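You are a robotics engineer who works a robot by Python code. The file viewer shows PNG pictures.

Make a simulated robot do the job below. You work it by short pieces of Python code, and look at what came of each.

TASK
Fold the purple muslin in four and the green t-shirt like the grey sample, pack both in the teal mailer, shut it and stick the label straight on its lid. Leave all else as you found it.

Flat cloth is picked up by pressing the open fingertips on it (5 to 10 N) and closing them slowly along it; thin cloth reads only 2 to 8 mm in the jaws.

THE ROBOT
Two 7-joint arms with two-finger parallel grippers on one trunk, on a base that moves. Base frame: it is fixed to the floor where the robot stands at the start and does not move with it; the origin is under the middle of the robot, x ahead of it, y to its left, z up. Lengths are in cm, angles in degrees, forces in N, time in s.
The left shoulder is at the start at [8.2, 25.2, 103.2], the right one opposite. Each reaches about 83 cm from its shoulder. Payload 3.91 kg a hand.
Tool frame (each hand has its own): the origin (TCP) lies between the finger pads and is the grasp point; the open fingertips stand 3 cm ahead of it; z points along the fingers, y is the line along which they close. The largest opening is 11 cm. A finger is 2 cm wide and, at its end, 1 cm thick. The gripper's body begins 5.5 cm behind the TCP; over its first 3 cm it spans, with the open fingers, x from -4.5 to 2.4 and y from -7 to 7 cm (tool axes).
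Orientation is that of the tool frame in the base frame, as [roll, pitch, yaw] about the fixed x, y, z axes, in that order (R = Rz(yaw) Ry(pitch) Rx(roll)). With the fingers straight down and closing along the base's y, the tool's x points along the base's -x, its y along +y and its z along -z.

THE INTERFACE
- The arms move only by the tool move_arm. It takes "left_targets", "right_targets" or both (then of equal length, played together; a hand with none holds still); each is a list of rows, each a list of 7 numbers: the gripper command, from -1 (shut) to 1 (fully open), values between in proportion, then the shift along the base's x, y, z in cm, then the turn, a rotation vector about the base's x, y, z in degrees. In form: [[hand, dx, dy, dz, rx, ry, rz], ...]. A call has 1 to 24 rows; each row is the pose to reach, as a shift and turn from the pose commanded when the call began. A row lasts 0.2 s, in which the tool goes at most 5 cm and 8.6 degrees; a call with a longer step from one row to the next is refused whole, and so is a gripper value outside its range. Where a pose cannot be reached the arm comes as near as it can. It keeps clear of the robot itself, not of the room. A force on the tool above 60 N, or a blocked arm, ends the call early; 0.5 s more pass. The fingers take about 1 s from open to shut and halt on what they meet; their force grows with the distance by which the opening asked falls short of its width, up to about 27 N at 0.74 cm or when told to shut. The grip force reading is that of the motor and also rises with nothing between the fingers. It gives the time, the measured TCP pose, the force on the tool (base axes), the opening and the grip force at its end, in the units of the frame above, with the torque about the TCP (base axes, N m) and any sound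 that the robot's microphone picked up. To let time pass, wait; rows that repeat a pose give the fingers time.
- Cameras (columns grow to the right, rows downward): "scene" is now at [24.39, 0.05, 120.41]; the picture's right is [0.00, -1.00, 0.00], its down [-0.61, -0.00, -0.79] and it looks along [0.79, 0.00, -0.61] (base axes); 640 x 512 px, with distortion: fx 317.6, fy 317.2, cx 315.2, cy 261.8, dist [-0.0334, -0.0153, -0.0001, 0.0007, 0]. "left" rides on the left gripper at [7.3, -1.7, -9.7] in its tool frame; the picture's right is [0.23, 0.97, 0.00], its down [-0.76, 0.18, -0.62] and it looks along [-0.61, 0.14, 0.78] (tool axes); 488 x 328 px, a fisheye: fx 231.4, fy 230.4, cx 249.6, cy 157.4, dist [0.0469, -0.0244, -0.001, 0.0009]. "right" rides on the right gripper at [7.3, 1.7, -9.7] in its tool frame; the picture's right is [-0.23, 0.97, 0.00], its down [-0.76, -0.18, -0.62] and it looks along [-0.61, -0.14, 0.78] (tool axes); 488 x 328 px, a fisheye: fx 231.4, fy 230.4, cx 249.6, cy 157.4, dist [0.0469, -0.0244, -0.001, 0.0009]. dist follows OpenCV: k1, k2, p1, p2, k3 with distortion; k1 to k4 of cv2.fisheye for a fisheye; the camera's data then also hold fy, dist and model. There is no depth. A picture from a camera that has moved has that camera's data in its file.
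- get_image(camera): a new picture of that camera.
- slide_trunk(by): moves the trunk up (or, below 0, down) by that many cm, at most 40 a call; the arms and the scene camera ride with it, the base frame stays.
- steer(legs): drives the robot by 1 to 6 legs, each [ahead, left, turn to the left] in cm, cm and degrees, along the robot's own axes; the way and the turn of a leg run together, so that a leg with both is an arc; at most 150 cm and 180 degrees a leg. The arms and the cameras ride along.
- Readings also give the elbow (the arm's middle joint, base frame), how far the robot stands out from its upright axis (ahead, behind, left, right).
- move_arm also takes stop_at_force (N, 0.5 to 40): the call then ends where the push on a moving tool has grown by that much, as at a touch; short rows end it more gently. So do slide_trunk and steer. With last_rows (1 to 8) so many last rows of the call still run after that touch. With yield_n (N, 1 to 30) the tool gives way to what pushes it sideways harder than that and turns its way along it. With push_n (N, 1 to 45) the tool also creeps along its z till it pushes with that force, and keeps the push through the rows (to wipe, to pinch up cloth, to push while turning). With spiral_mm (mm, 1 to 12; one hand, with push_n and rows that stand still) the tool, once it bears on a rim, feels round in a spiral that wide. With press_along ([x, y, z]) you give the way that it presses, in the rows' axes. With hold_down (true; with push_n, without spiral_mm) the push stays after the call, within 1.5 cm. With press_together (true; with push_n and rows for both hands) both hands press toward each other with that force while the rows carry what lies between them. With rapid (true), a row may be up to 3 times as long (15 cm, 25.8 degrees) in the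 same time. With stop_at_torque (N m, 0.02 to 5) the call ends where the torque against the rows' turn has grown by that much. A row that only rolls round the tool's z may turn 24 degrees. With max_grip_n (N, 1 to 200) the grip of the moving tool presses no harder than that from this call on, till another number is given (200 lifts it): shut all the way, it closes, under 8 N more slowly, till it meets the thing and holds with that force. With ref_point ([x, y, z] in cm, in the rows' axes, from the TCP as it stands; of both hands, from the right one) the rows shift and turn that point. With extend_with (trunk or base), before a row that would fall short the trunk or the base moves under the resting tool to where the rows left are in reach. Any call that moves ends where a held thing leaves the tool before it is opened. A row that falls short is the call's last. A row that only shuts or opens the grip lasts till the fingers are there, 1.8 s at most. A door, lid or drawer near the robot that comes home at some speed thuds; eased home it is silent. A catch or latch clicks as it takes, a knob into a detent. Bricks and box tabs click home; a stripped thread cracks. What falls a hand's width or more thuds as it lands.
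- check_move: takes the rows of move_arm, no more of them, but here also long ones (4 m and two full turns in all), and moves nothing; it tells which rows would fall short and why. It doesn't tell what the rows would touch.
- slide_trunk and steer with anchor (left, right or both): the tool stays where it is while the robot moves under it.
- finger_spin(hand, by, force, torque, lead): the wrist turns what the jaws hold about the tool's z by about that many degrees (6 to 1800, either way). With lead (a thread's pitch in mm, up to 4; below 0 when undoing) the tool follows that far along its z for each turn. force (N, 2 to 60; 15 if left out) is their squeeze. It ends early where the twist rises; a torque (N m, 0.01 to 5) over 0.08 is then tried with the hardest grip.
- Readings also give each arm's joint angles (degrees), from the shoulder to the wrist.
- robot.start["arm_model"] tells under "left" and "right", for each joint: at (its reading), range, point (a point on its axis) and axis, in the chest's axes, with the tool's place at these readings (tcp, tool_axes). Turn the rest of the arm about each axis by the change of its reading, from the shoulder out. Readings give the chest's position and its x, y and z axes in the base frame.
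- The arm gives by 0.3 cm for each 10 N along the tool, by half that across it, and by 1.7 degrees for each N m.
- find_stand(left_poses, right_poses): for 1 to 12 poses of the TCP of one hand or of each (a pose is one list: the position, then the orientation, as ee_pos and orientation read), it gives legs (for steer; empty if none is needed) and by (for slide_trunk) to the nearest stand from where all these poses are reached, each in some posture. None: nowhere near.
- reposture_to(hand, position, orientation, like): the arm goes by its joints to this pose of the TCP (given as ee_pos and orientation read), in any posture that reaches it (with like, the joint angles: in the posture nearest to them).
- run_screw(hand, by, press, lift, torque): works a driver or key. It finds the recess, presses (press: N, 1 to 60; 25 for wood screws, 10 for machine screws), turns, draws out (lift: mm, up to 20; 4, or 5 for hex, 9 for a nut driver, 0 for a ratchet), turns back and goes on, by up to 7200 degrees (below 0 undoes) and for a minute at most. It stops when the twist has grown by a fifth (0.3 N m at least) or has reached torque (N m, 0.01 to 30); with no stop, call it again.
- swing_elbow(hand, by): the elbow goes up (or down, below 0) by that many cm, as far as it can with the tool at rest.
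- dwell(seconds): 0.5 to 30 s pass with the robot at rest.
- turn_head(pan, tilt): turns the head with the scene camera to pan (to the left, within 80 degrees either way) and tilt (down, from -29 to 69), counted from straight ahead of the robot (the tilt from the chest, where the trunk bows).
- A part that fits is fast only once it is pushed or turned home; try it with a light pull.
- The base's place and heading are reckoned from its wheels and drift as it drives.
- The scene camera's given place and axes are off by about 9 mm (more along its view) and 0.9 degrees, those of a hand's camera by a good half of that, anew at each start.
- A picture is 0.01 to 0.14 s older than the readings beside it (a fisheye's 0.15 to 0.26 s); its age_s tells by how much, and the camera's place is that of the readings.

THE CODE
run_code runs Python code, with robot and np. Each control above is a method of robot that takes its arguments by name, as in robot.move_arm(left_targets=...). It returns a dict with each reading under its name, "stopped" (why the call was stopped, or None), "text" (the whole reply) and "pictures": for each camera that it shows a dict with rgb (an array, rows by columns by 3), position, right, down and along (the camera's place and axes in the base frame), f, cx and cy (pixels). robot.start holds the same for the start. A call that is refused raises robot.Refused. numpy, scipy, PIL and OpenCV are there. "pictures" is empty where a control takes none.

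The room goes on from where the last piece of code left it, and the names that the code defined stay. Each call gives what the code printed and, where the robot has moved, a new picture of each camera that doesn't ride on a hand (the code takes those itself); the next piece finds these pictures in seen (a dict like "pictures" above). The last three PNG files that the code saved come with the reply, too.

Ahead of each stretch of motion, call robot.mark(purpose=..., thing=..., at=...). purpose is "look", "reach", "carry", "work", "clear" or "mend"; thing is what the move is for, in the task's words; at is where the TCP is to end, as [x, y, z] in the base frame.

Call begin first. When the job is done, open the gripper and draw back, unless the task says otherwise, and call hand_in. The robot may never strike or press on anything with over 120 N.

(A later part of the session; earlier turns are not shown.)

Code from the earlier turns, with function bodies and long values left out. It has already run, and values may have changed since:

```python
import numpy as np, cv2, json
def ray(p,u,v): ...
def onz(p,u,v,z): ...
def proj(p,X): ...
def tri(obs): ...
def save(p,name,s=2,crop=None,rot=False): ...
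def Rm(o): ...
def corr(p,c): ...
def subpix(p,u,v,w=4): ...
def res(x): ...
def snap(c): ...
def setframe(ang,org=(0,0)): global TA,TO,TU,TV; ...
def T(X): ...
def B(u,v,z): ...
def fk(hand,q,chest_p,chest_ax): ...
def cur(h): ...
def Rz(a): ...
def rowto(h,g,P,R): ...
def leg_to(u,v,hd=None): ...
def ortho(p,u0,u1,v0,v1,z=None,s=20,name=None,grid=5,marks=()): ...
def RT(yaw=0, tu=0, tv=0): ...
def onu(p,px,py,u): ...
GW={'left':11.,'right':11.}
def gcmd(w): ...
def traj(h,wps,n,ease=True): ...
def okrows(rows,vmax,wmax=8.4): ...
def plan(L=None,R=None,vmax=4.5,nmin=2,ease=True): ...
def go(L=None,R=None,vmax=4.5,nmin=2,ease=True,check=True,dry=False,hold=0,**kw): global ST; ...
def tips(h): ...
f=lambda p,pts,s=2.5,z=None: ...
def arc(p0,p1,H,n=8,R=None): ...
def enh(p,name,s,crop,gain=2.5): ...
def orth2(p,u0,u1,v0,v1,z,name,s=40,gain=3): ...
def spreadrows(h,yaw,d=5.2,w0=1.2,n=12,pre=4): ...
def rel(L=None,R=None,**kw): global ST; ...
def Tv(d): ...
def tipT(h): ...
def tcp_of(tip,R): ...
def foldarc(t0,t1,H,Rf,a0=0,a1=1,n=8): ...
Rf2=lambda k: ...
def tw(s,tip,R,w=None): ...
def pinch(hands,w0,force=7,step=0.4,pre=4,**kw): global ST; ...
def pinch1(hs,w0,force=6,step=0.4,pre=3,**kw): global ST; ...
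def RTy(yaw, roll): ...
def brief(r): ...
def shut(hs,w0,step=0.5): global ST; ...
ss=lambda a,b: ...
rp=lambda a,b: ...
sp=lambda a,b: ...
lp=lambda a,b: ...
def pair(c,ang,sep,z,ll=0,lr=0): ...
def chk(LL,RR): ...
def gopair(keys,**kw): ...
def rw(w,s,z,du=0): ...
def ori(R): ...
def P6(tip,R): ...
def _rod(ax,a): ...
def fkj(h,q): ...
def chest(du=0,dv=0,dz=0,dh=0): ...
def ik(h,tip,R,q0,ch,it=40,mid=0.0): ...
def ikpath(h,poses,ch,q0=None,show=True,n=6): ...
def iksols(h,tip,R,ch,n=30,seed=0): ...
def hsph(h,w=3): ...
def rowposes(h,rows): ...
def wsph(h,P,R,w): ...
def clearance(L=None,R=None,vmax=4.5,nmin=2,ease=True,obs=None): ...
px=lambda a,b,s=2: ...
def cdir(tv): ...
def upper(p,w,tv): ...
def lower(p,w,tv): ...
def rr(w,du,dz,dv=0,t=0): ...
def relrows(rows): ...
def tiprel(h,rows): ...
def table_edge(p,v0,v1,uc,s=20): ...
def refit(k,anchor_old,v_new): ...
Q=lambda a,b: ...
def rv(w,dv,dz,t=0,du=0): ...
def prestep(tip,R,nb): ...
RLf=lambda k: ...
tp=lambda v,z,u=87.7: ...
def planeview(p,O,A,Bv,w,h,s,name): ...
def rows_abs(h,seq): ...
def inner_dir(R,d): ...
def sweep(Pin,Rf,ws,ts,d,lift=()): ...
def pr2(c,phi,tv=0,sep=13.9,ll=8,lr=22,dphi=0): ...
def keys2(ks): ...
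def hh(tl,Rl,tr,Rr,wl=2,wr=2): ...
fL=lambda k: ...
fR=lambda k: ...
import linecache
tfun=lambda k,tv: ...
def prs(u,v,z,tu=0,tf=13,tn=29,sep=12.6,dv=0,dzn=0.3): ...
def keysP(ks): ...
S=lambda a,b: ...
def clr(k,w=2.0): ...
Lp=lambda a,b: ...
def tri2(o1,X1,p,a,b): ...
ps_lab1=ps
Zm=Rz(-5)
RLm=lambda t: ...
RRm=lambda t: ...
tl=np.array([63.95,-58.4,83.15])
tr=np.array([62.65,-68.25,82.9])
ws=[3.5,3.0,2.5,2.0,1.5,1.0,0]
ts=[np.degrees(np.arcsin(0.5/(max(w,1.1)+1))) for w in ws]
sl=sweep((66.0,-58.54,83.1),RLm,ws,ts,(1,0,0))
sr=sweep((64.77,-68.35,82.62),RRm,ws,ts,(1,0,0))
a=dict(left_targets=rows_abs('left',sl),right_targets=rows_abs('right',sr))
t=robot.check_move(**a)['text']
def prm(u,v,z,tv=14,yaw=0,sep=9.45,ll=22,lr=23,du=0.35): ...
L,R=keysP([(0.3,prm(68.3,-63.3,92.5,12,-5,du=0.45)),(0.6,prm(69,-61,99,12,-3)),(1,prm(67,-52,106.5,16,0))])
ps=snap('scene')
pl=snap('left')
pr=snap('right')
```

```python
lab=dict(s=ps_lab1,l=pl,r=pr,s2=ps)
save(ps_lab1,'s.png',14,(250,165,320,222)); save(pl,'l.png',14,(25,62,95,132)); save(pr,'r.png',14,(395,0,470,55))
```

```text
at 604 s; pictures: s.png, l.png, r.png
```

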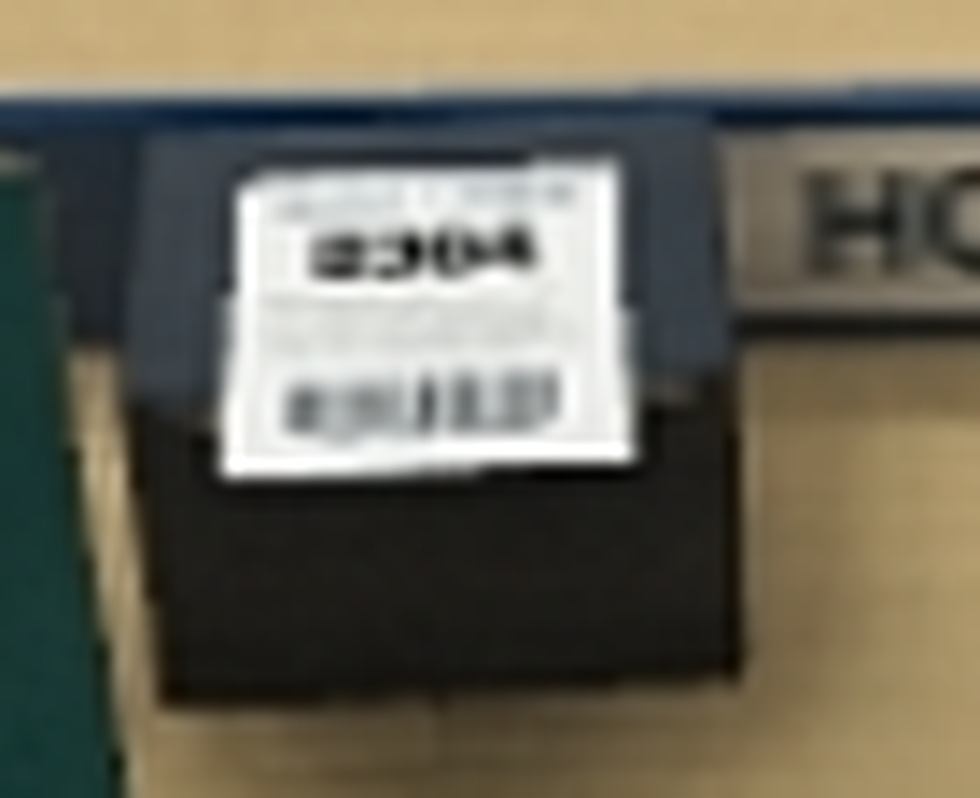

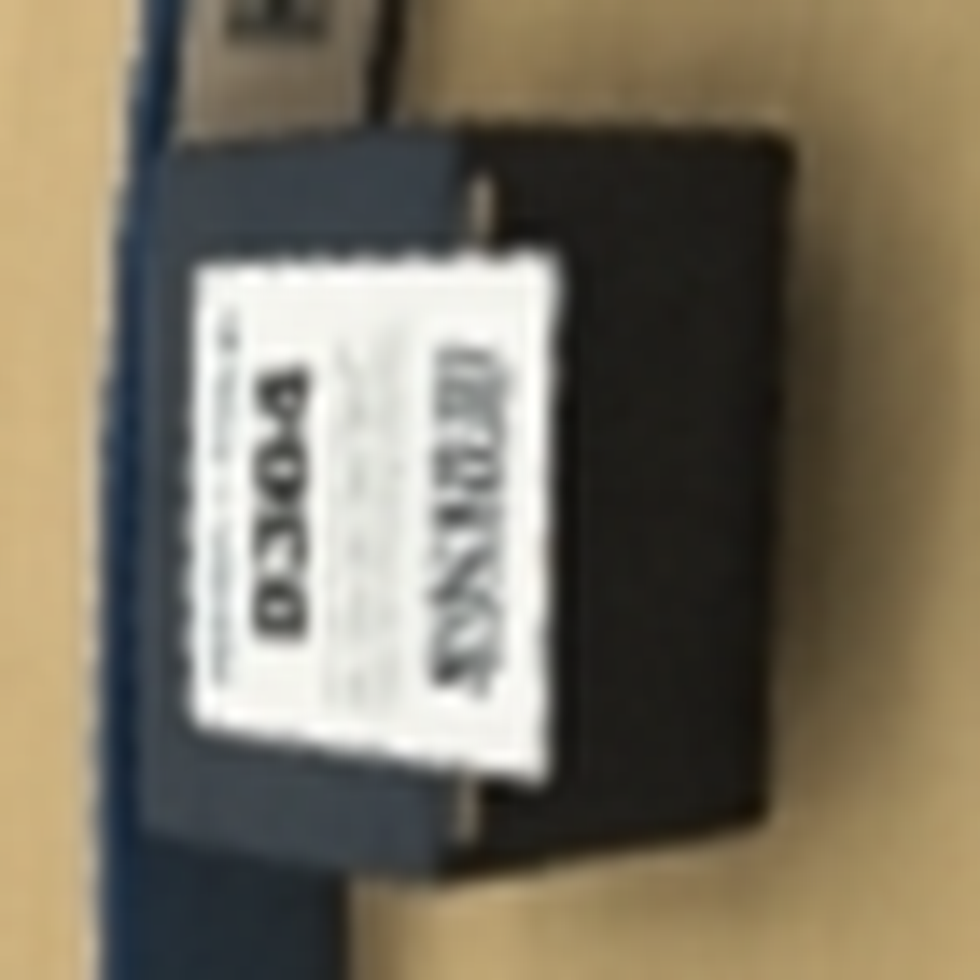

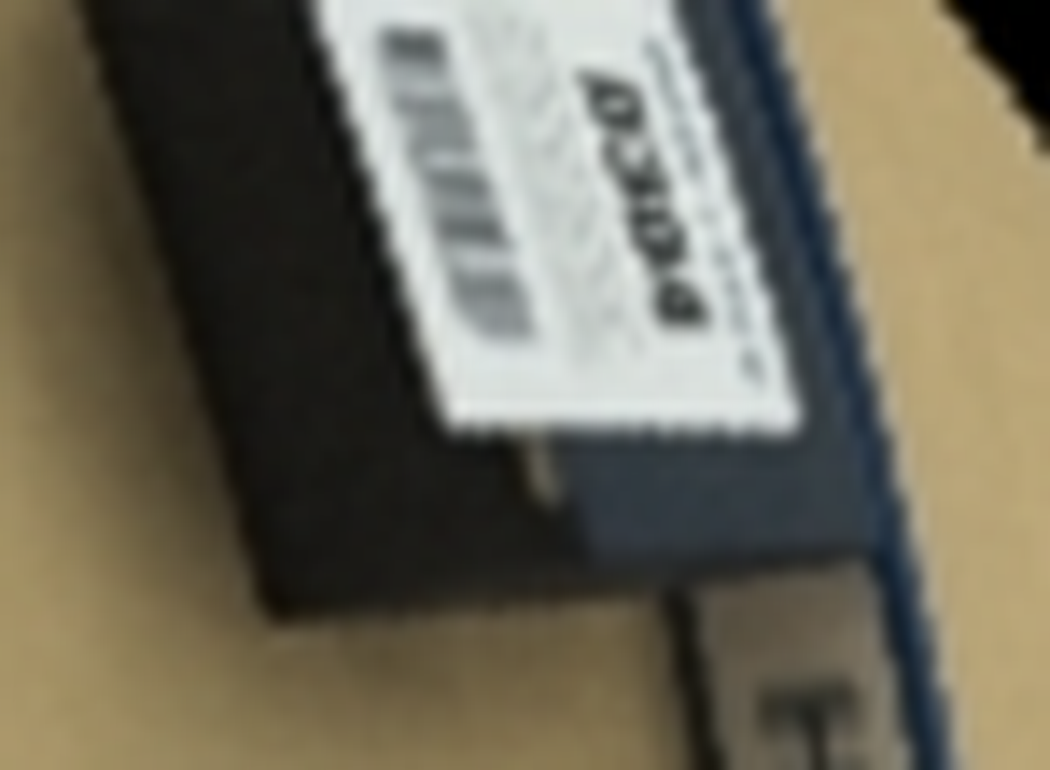

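```python
Z=lambda x0,y0,s:(lambda a,b:(x0+(a+.5)/s-.5,y0+(b+.5)/s-.5))
zs,zl,zr=Z(250,165,14),Z(25,62,14),Z(395,0,14)
pts={'FR':((636,462),(560,250),(445,432)),'BR':((618,157),(195,265),(803,432)),'FL':((220,478),(548,782),None),'BL':((240,178),(190,722),None),'blk bot R':((744,682),(795,135),(272,622)),'blk bot L':((163,706),(765,818),None),'blk top FR':((735,372),(462,125),(597,570)),'blk top FL':((125,400),(440,885),None)}
for n,(a,b_,c) in pts.items():
    obs=[(lab['s'],*zs(*a)),(lab['l'],*zl(*b_))]+([(lab['r'],*zr(*c))] if c else [])
    X,e=tri(obs); print(n,T(X).round(1),e)
print('bot on z',T(onz(lab['s'],*zs(744,682),82)),T(onz(lab['s'],*zs(163,706),82)))
print('box corner',T(onz(ps,217,414,82)))
ST=robot.steer(legs=[leg_to(17.8,-19.9,TA)]); brief(ST)
ps=snap('scene'); save(ps,'s.png',2); pl=snap('left'); pr=snap('right'); save(pl,'l.png',2); save(pr,'r.png',2)
```

```text
FR [115.3 -45.1  84.9] [0.4, 0.22, 0.27]
BR [131.4 -43.7  83.5] [0.3, 0.17, 0.14]
FL [106.9 -37.9  90. ] [0.03, 0.03]
BL [120.6 -36.6  88.8] [0.08, 0.08]
blk bot R [118.3 -47.1  77.6] [0.5, 0.32, 0.41]
blk bot L [112.  -35.4  81.6] [0.17, 0.17]
blk top FR [122.  -46.9  83.1] [0.46, 0.35, 0.28]
blk top FL [111.4 -35.5  89.1] [0.03, 0.03]
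bot on z [112.23 -47.02  82.  ] [111.53 -35.31  82.  ]
box corner [ 56.59 -35.13  82.  ]
l tip [ 68.08 -15.71 106.71] ori [-162.7, -21.2, -76.3] F [ 0.12 -0.57  0.  ] M [0.08 0.04 0.  ] w 0.26 gf 26.9 q7 -15.3 elb [ 54.  20. 116.]
r tip [ 67.83 -25.25 106.32] ori [162.7, -21.9, 116.6] F [ 0.47 -0.48  0.1 ] M [0.08 0.05 0.06] w 1.0 gf 27.0 q7 -18.1 elb [ 52. -62. 119.]
t 606.9 base [ 17.55 -19.34] 19.9 stopped None []
at 607 s; pictures: scene, s.png, l.png, r.png
```

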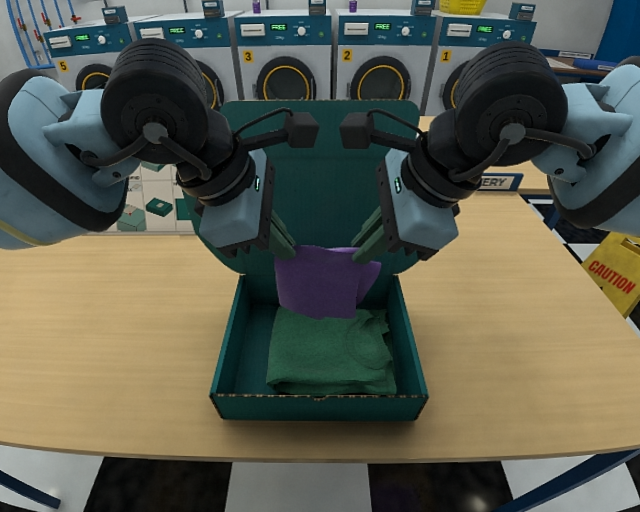

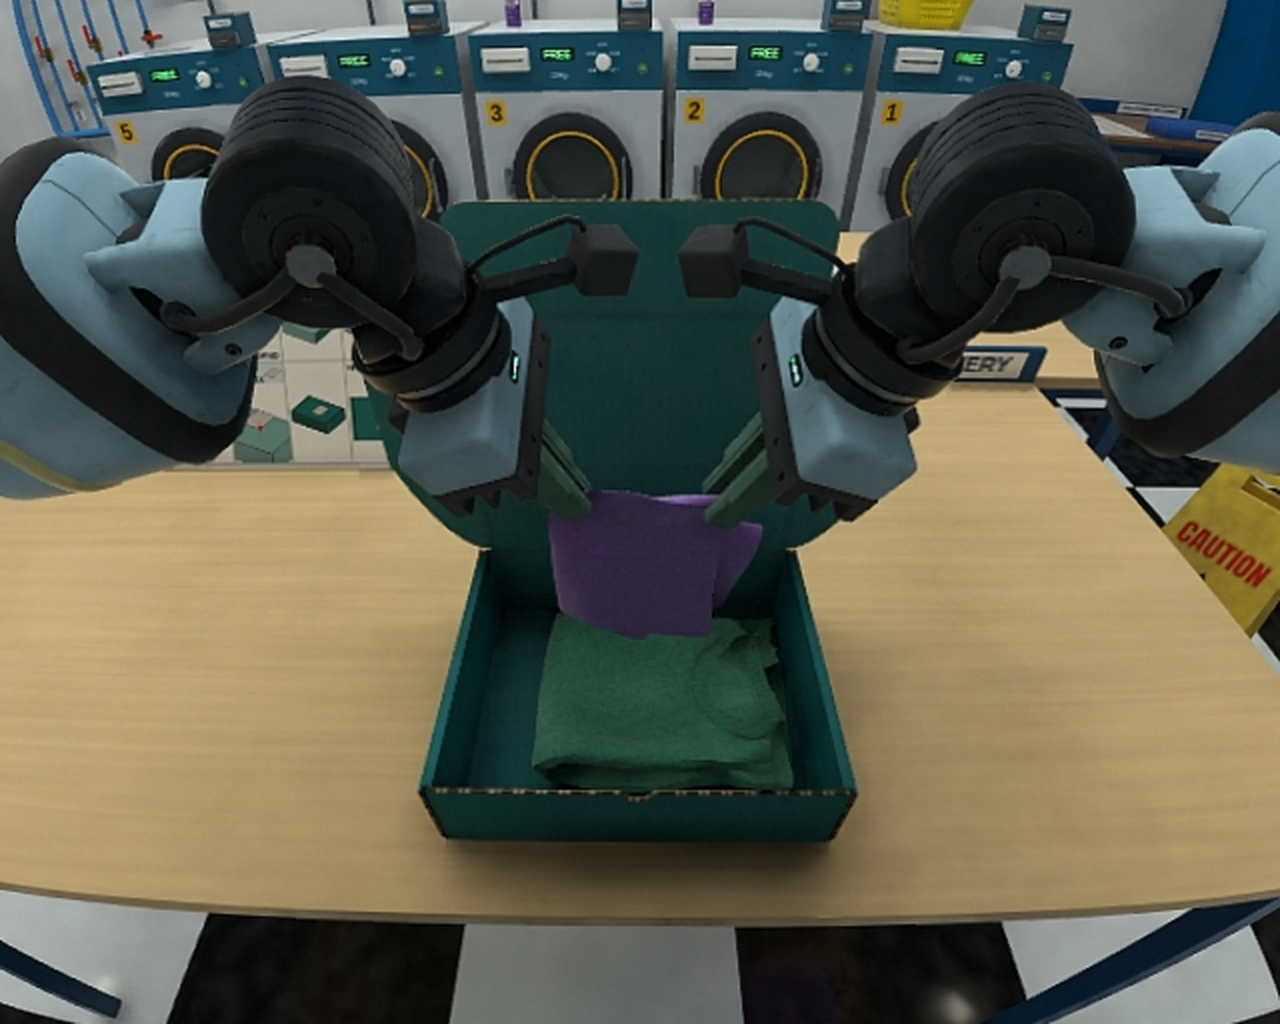

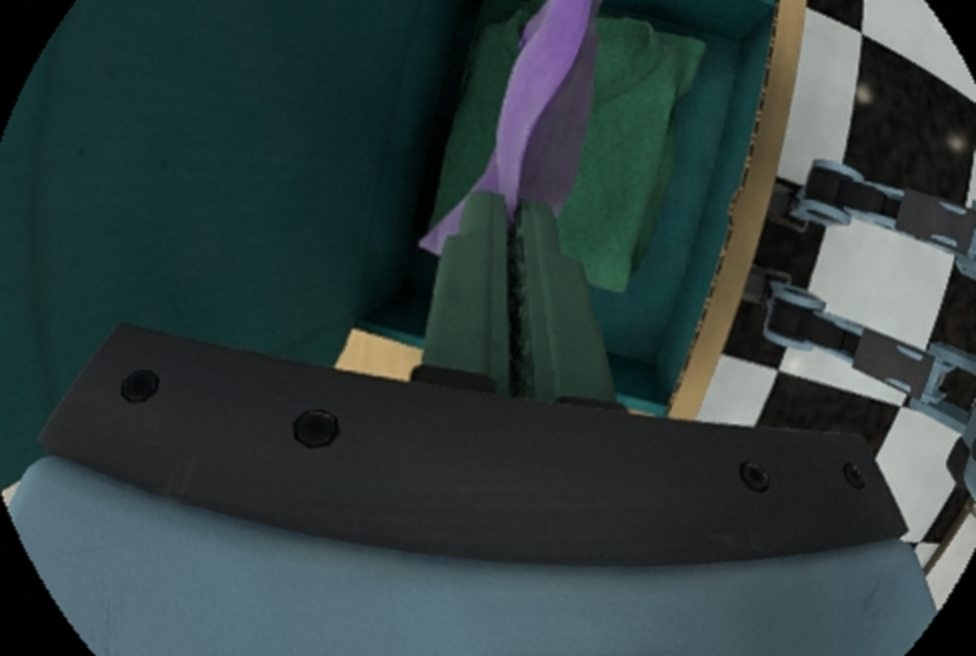

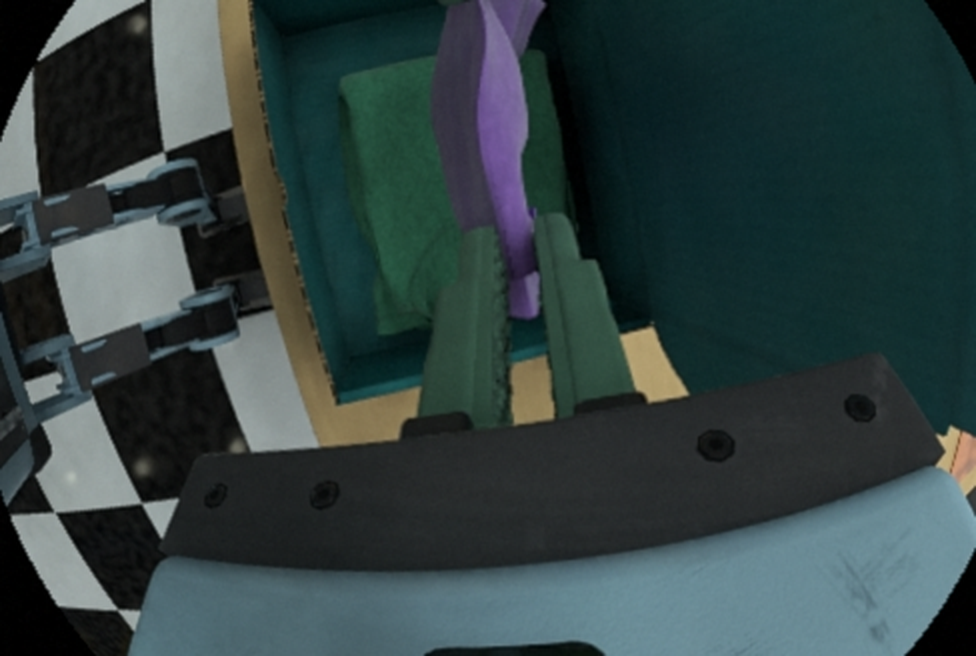

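```python
def anchor_box(cs):
    "cs: FL,FR,BL,BR in the present frame"
    cs=np.array(cs)[:,:2]; c=cs.mean(0)
    dv=(cs[0]-cs[1])+(cs[2]-cs[3]); du=(cs[2]-cs[0])+(cs[3]-cs[1])
    a1=np.degrees(np.arctan2(-dv[0],dv[1])); a2=np.degrees(np.arctan2(du[1],du[0])); da=0.65*a1+0.35*a2
    C=B(c[0],c[1],0); ang=TA+da; a=np.radians(ang); U=np.array([np.cos(a),np.sin(a),0]);V=np.array([-np.sin(a),np.cos(a),0])
    setframe(ang,(C-68.5*U+19.65*V)[:2]); print('shift',c-[68.5,-19.65],'rot',a1,a2)
cp=[(420,791),(857,793),(482,549),(793,549)]
cs=f(ps,cp,2,z=90.6); print(np.round(cs,1)); anchor_box(cs); print(np.round(f(ps,cp,2,z=90.6),1))
print('L',np.round(f(pl,[(353,327),(668,415)],2,z=90.6),1),'R',np.round(f(pr,[(654,325),(338,404)],2,z=90.6),1))
brief(ST)
print('muslin bottom',[onu(ps,*px(*a),69).round(1) for a in((561,612),(640,638),(711,634),(762,526))])
ks=[(0.6,prm(73.5,-20.3,102,27,0)),(1,prm(75,-20.3,98.8,30,0))]
L,R=keysP(ks); clearance(L,R); go(L,R,dry=True)
for k in[prm(71,-20.3,95,30),prm(66,-20.3,90,26),prm(63.8,-20.3,87,18),prm(63.5,-20.3,86.5,10),prm(61,-20.3,86.5,4)]: print(k[0][0],clr(k,1.8))
```

```text
[[ 56.5  -4.9  90.6]
 [ 56.6 -34.4  90.6]
 [ 79.8  -4.9  90.6]
 [ 80.  -34.1  90.6]]
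shift [-0.3   0.08] rot 0.2576819137693755 0.34477346855158353
[[ 56.8  -4.9  90.6]
 [ 56.8 -34.4  90.6]
 [ 80.2  -5.   90.6]
 [ 80.2 -34.3  90.6]]
L [[80.2 -4.7 90.6]
 [56.9 -4.7 90.6]] R [[ 80.3 -34.9  90.6]
 [ 57.1 -34.6  90.6]]
l tip [ 68.4  -15.79 106.71] ori [-162.7, -21.2, -76.3] F [ 0.12 -0.57  0.  ] M [0.08 0.04 0.  ] w 0.26 gf 26.9 q7 -15.3 elb [ 54.  20. 116.]
r tip [ 68.11 -25.33 106.32] ori [162.7, -21.9, 116.6] F [ 0.47 -0.48  0.1 ] M [0.08 0.05 0.06] w 1.0 gf 27.0 q7 -18.1 elb [ 52. -62. 119.]
t 606.9 base [ 17.85 -19.16] 19.9 stopped None []
muslin bottom [array([ 69. , -13.8,  94.9]), array([ 69. , -19.9,  91.7]), array([ 69. , -25.5,  92.2]), array([ 69. , -28. , 103.8])]
n 4 hand-hand [1. 1. 1. 1.] {('lid', 'l'): (2.0, 3), ('lid', 'r'): (2.3, 3)}
CHECK n= 4 every row is in reach
[ 71.17 -15.58  95.2 ] [0.6, {'front': 8.6, 'wr': 17.8, 'lid': 6.0}, {'front': 8.0, 'wr': 6.9, 'lid': 6.3}]
[ 66.17 -15.58  90.2 ] [0.6, {'front': 2.8, 'wr': 17.3, 'lid': 10.4}, {'front': 2.3, 'wr': 2.8, 'lid': 10.7}]
[ 63.97 -15.58  87.2 ] [0.6, {'front': 1.0, 'wr': 17.3, 'lid': 11.2}, {'front': 0.5, 'wr': 1.3, 'lid': 11.5}]
[ 63.67 -15.58  86.7 ] [0.6, {'front': 1.5, 'wr': 17.2, 'lid': 10.2}, {'front': 1.0, 'wr': 1.6, 'lid': 10.6}]
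[ 61.17 -15.58  86.7 ] [0.6, {'front': 0.8, 'wr': 17.2, 'lid': 11.8}, {'front': 0.5, 'wr': 2.3, 'lid': 12.1}]
at 607 s; pictures: scene
```

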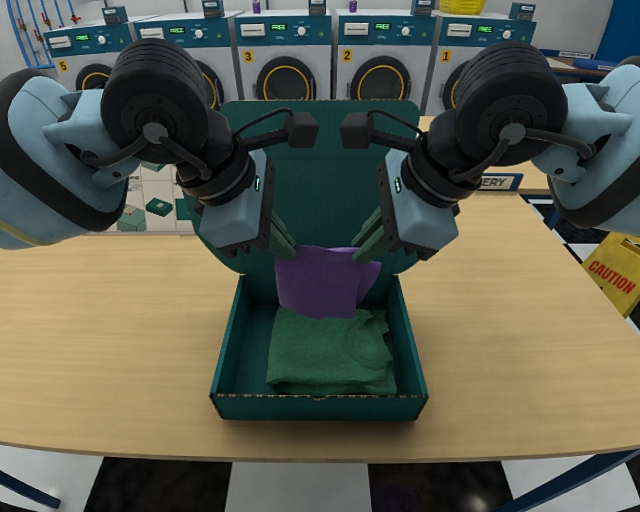

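```python
ks=[(0.2,prm(73.8,-20.3,104,28,0)),(0.36,prm(75.7,-20.3,100.3,33,0)),(0.5,prm(73.8,-20.3,98.0,32,0)),(0.64,prm(70.8,-20.3,95.8,29,0)),(0.82,prm(66.3,-20.3,91.6,23,0)),(1,prm(62.9,-20.3,88.0,13,0))]
L,R=keysP(ks); clearance(L,R,vmax=2.2)
go(L,R,vmax=2.4)
ps=snap('scene'); save(ps,'s.png',5,(200,250,440,430)); pl=snap('left'); pr=snap('right'); save(pl,'l.png',2); save(pr,'r.png',2)
```

```text
n 21 hand-hand [1. 1. 1. 1. 1. 1. 1. 1. 1. 1. 1. 1. 1. 1. 1. 1. 1. 1. 1. 1. 1.] {('front', 'l'): (2.6, 20), ('front', 'r'): (2.2, 20), ('wl', 'l'): (3.8, 20), ('wr', 'r'): (2.7, 20), ('lid', 'l'): (1.8, 7), ('lid', 'r'): (2.1, 7)}
rows 19
l tip [ 63.02 -15.66  88.2 ] ori [-166.1, -21.4, -75.6] F [ 0.08 -0.67  0.2 ] M [0.11 0.   0.01] w 0.26 gf 27.1 q7 -10.1 elb [ 51.  22. 106.]
r tip [ 62.73 -25.14  87.82] ori [166.0, -22.5, 115.1] F [ 0.53 -0.61  0.7 ] M [0.05 0.09 0.07] w 1.0 gf 27.0 q7 -8.7 elb [ 51. -64. 110.]
t 611.1 base [ 17.85 -19.2 ] 19.8 stopped None []
at 611 s; pictures: scene, s.png, l.png, r.png
```

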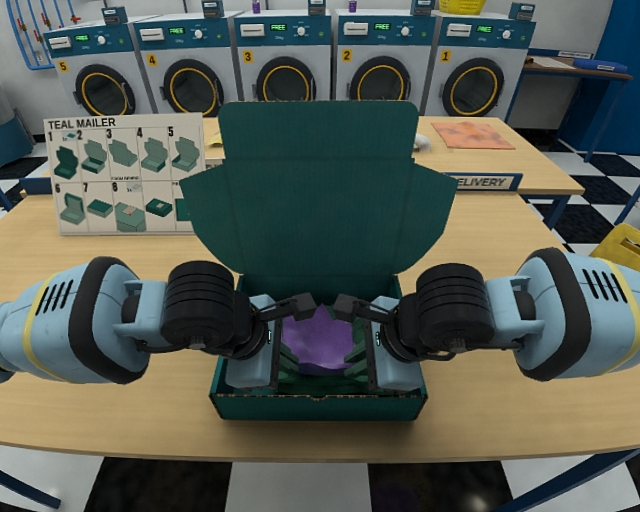

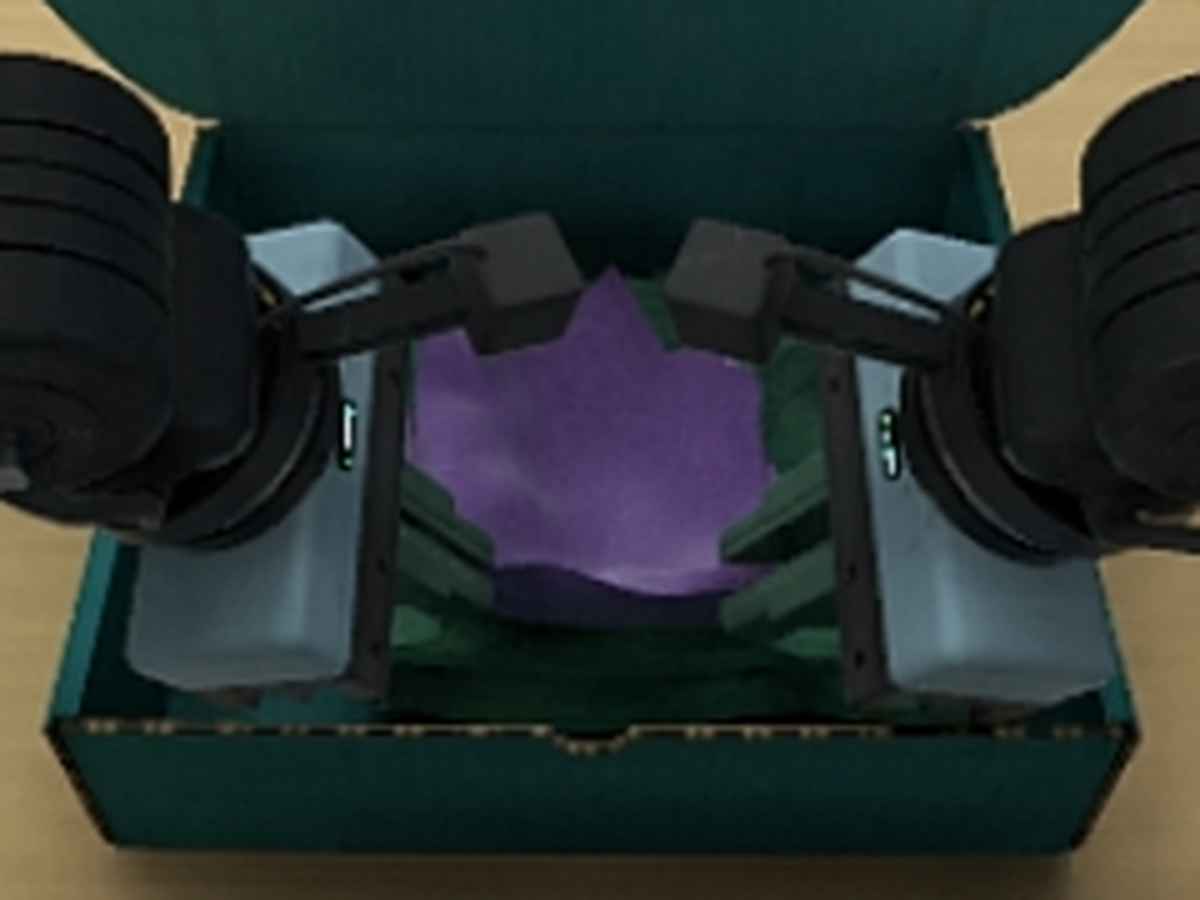

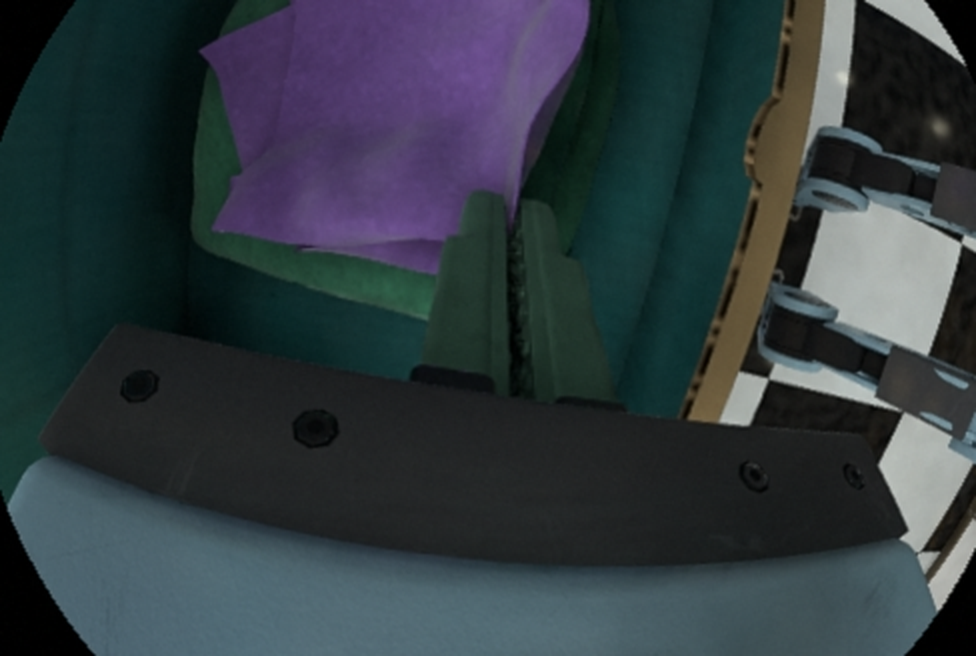

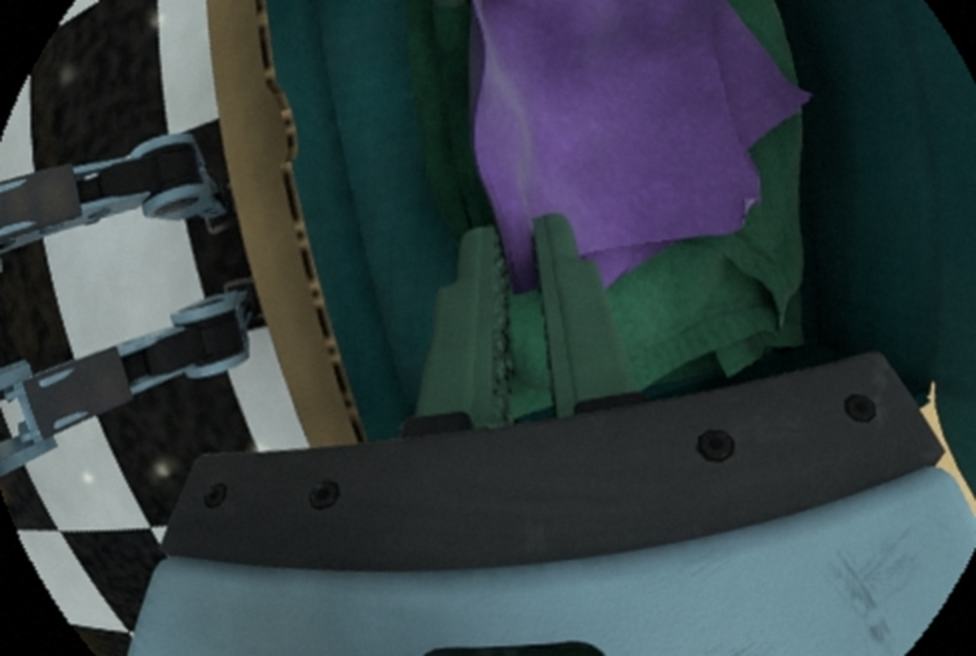

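```python
orth2(pl,60,82,-32,-9,85.8,'l.png',s=38,gain=2.5); orth2(pr,60,82,-32,-9,85.8,'r.png',s=38,gain=2.5)
enh(lab['s2'],'s.png',8,(265,235,395,330),gain=3)
```

```text
at 611 s; pictures: l.png, r.png, s.png
```

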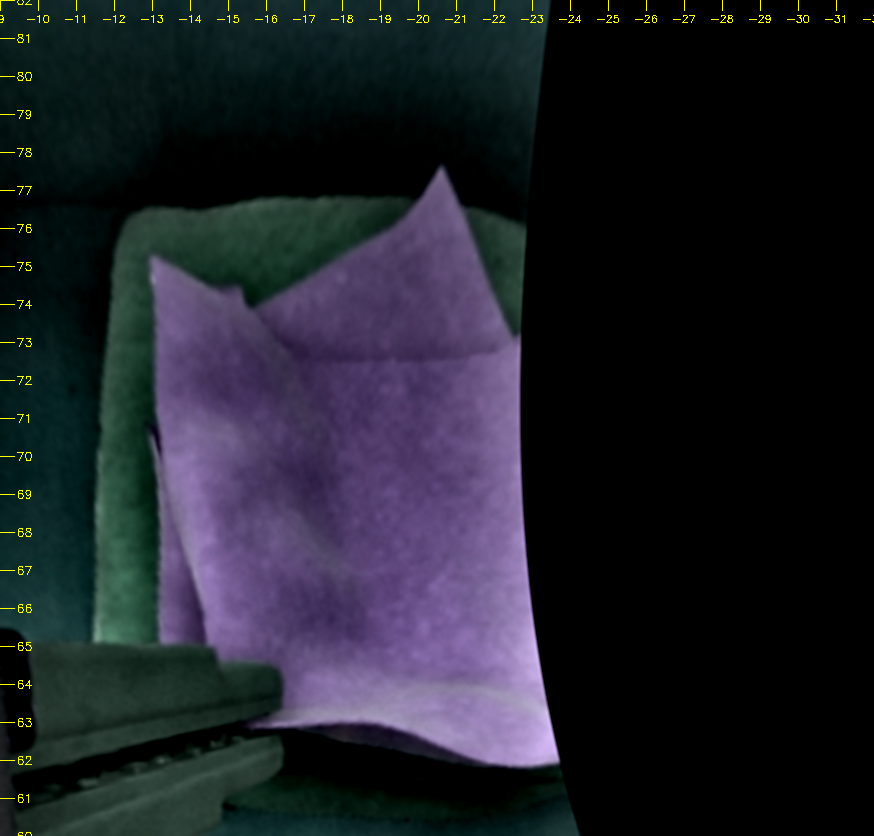

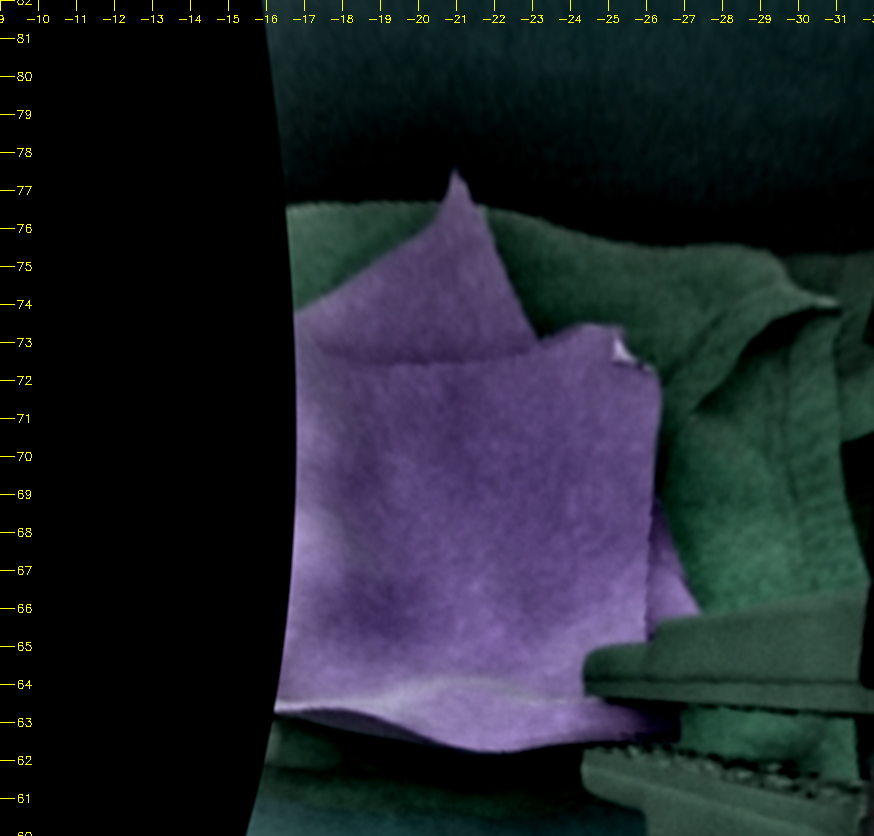

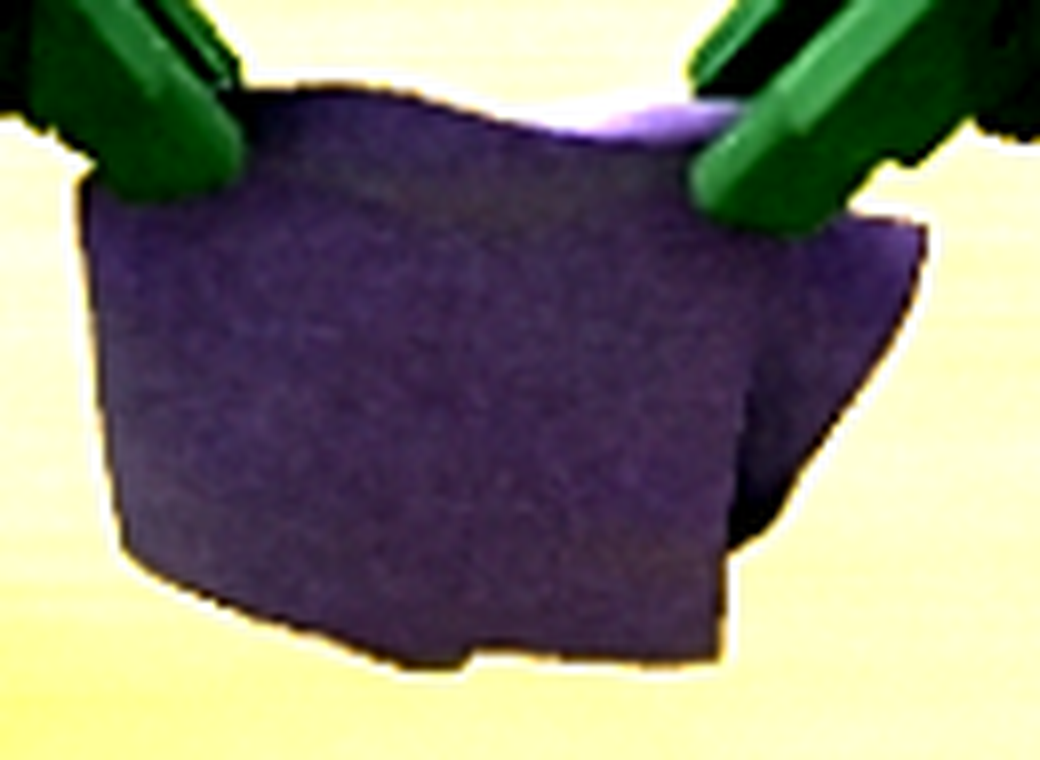

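```python
out=[]
for i in range(1,130):
    k='code%d'%i
    if k in linecache.cache:
        src=''.join(linecache.cache[k][2])
        if 'muslin' in src: out.append(i)
print(out)
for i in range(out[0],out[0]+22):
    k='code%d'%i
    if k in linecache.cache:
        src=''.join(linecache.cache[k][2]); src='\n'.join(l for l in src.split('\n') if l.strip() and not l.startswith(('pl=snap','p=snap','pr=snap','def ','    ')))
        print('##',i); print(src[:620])
```

```text
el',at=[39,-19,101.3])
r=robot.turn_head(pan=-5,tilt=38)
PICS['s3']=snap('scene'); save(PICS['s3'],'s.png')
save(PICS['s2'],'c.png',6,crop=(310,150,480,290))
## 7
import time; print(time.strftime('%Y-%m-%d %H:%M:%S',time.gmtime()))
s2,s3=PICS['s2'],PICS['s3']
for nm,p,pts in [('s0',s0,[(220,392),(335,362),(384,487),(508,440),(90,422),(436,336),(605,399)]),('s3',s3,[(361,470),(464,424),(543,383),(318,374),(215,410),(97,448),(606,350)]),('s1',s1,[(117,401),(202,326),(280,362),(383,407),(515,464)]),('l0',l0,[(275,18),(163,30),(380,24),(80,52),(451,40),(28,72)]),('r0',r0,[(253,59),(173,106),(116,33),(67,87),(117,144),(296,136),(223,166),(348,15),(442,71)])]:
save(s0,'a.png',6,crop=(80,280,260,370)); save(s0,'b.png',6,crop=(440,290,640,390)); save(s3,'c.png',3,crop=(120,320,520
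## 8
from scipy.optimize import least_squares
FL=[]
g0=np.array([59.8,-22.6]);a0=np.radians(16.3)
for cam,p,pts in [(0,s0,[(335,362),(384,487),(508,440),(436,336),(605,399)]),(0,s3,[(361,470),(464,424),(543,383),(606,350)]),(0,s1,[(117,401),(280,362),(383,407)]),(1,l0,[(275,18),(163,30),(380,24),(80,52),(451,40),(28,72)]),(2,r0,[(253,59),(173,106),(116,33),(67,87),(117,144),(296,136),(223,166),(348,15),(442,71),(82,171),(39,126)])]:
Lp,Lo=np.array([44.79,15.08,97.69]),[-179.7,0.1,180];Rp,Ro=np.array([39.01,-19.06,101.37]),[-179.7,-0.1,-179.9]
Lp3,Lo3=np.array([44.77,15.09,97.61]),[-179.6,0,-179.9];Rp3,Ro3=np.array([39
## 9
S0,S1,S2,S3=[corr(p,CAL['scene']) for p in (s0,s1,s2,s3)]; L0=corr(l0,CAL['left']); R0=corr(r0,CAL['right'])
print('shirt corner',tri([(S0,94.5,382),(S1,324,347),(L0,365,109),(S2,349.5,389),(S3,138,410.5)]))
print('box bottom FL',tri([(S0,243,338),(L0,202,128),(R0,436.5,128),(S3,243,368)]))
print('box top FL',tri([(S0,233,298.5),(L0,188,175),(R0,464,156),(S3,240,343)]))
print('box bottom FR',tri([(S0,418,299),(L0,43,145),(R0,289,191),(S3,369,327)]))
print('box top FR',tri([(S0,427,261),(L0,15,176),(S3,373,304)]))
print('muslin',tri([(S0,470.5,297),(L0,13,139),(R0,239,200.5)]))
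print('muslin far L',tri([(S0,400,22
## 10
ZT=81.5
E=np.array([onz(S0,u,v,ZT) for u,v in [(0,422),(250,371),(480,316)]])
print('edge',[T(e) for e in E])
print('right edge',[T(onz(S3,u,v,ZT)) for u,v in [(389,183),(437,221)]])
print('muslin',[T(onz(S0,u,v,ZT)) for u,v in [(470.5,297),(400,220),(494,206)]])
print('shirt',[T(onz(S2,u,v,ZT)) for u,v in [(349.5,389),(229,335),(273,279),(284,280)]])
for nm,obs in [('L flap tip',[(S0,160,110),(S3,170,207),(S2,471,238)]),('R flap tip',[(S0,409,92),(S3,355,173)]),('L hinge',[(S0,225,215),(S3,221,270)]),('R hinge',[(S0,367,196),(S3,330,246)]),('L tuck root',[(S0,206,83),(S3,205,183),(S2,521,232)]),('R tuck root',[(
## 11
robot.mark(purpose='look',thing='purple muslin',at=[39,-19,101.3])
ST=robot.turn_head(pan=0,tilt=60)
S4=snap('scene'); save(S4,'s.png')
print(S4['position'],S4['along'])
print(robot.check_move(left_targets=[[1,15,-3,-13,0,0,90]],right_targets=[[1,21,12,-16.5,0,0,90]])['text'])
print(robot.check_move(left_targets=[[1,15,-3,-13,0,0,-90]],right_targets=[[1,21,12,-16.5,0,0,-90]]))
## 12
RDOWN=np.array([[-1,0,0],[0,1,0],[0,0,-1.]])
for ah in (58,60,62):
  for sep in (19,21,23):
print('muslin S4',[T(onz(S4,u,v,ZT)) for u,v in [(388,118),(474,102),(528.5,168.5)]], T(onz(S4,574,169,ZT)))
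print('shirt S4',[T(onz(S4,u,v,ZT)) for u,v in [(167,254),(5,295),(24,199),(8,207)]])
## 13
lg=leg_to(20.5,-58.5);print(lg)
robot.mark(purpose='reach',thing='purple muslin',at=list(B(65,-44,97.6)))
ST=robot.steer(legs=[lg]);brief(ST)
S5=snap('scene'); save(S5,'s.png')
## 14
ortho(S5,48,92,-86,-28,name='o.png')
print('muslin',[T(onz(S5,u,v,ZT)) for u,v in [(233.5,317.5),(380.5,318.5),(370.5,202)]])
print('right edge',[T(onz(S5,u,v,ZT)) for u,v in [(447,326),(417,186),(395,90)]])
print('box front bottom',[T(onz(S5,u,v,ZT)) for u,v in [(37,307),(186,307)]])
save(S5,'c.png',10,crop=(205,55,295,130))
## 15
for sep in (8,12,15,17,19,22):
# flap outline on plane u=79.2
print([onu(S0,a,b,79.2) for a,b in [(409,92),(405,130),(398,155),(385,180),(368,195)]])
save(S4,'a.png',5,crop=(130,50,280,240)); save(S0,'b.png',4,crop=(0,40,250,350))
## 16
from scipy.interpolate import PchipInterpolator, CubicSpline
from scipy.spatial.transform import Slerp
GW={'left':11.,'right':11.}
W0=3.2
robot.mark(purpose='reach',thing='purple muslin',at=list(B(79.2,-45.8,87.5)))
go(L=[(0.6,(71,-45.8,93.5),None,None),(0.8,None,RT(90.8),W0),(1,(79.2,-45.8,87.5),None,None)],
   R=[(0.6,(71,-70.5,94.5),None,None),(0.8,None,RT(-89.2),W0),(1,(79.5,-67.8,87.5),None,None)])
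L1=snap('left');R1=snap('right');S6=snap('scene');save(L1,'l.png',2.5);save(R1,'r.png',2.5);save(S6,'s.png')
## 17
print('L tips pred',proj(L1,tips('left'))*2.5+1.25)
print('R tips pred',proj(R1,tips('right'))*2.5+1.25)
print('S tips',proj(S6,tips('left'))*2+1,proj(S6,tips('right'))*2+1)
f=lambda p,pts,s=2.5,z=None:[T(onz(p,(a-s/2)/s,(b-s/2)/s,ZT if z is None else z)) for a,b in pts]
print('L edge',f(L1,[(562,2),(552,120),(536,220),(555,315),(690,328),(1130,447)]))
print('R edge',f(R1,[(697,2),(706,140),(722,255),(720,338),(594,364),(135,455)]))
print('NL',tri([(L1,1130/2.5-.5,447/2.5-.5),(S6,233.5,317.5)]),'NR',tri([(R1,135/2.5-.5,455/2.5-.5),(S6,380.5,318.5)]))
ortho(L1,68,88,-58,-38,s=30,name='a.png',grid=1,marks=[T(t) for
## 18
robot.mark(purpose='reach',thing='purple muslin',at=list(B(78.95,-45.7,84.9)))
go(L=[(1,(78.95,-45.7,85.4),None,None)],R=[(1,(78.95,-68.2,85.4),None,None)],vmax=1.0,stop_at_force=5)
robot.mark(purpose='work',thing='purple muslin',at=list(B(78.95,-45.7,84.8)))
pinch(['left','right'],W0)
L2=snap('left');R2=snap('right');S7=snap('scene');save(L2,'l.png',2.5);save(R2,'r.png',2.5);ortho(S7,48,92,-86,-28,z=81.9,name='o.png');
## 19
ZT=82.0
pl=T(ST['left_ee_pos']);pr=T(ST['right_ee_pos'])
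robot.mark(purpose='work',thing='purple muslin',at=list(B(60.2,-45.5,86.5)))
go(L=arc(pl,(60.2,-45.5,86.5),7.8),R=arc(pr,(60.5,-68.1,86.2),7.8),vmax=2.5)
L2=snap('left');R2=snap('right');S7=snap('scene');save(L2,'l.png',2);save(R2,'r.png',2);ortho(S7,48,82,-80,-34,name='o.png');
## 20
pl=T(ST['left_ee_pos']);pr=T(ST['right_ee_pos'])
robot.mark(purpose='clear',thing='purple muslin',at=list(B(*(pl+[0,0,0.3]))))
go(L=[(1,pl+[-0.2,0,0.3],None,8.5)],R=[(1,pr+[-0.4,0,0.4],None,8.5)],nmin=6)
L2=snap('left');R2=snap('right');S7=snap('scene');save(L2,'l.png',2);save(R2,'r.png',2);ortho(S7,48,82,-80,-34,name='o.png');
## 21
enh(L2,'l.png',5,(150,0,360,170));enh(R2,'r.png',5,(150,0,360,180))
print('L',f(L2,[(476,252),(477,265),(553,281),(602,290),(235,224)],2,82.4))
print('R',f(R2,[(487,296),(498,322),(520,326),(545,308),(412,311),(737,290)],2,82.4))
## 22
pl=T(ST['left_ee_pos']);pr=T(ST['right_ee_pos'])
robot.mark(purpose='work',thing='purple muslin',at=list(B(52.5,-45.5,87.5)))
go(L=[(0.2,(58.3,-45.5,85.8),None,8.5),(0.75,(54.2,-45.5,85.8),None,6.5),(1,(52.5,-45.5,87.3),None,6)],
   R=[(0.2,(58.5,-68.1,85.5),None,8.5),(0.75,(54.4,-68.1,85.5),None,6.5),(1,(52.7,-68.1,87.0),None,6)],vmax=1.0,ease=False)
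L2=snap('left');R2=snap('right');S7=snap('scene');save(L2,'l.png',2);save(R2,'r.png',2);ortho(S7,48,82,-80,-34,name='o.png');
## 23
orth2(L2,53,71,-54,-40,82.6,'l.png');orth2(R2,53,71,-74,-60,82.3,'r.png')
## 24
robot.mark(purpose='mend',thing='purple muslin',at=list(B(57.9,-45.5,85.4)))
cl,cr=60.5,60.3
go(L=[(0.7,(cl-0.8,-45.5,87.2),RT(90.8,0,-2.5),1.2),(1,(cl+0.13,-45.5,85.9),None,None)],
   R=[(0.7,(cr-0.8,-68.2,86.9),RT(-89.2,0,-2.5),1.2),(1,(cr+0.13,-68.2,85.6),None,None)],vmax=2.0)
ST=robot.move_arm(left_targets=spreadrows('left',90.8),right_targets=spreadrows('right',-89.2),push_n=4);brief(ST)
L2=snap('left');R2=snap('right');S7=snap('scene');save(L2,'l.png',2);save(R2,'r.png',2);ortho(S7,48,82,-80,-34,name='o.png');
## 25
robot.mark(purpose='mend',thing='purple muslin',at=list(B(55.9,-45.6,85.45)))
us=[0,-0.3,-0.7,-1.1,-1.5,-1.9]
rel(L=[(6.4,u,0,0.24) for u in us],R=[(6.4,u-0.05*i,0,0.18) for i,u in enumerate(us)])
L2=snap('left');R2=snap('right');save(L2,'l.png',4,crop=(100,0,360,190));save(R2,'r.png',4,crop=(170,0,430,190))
at 611 s; pictures: none, as the robot has not moved
```

```python
ks=[(0.3,prm(65.5,-20.3,93,16,0)),(0.65,prm(69,-20.5,100,16,0)),(1,prm(69,-23,110,14,0))]
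L,R=keysP(ks); clearance(L,R)
robot.mark(purpose='mend',thing='purple muslin',at=list(map(float,B(63,-62,87))))
go(L,R,vmax=3)
ps=snap('scene'); enh(ps,'s.png',7,(260,205,420,335),gain=2.5); pl=snap('left'); pr=snap('right'); save(pl,'l.png',2); save(pr,'r.png',2)
```

```text
n 8 hand-hand [1. 1. 1. 1. 1. 1. 1. 1.] {('front', 'l'): (3.6, 0), ('front', 'r'): (3.1, 0), ('wl', 'l'): (4.6, 0), ('wr', 'r'): (3.5, 0), ('lid', 'l'): (5.4, 7), ('lid', 'r'): (5.7, 7)}
rows 12
l tip [ 69.22 -18.3  110.22] ori [-164.8, -21.4, -76.0] F [ 0.15 -0.48 -0.3 ] M [0.08 0.   0.  ] w 0.26 gf 26.8 q7 -16.7 elb [ 55.  17. 118.]
r tip [ 68.77 -27.74 109.8 ] ori [165.1, -22.2, 115.2] F [ 0.3  -0.64  0.3 ] M [0.08 0.04 0.04] w 1.0 gf 26.8 q7 -22.2 elb [ 52. -63. 120.]
t 614.0 base [ 17.85 -19.2 ] 19.9 stopped None []
at 614 s; pictures: scene, s.png, l.png, r.png
```

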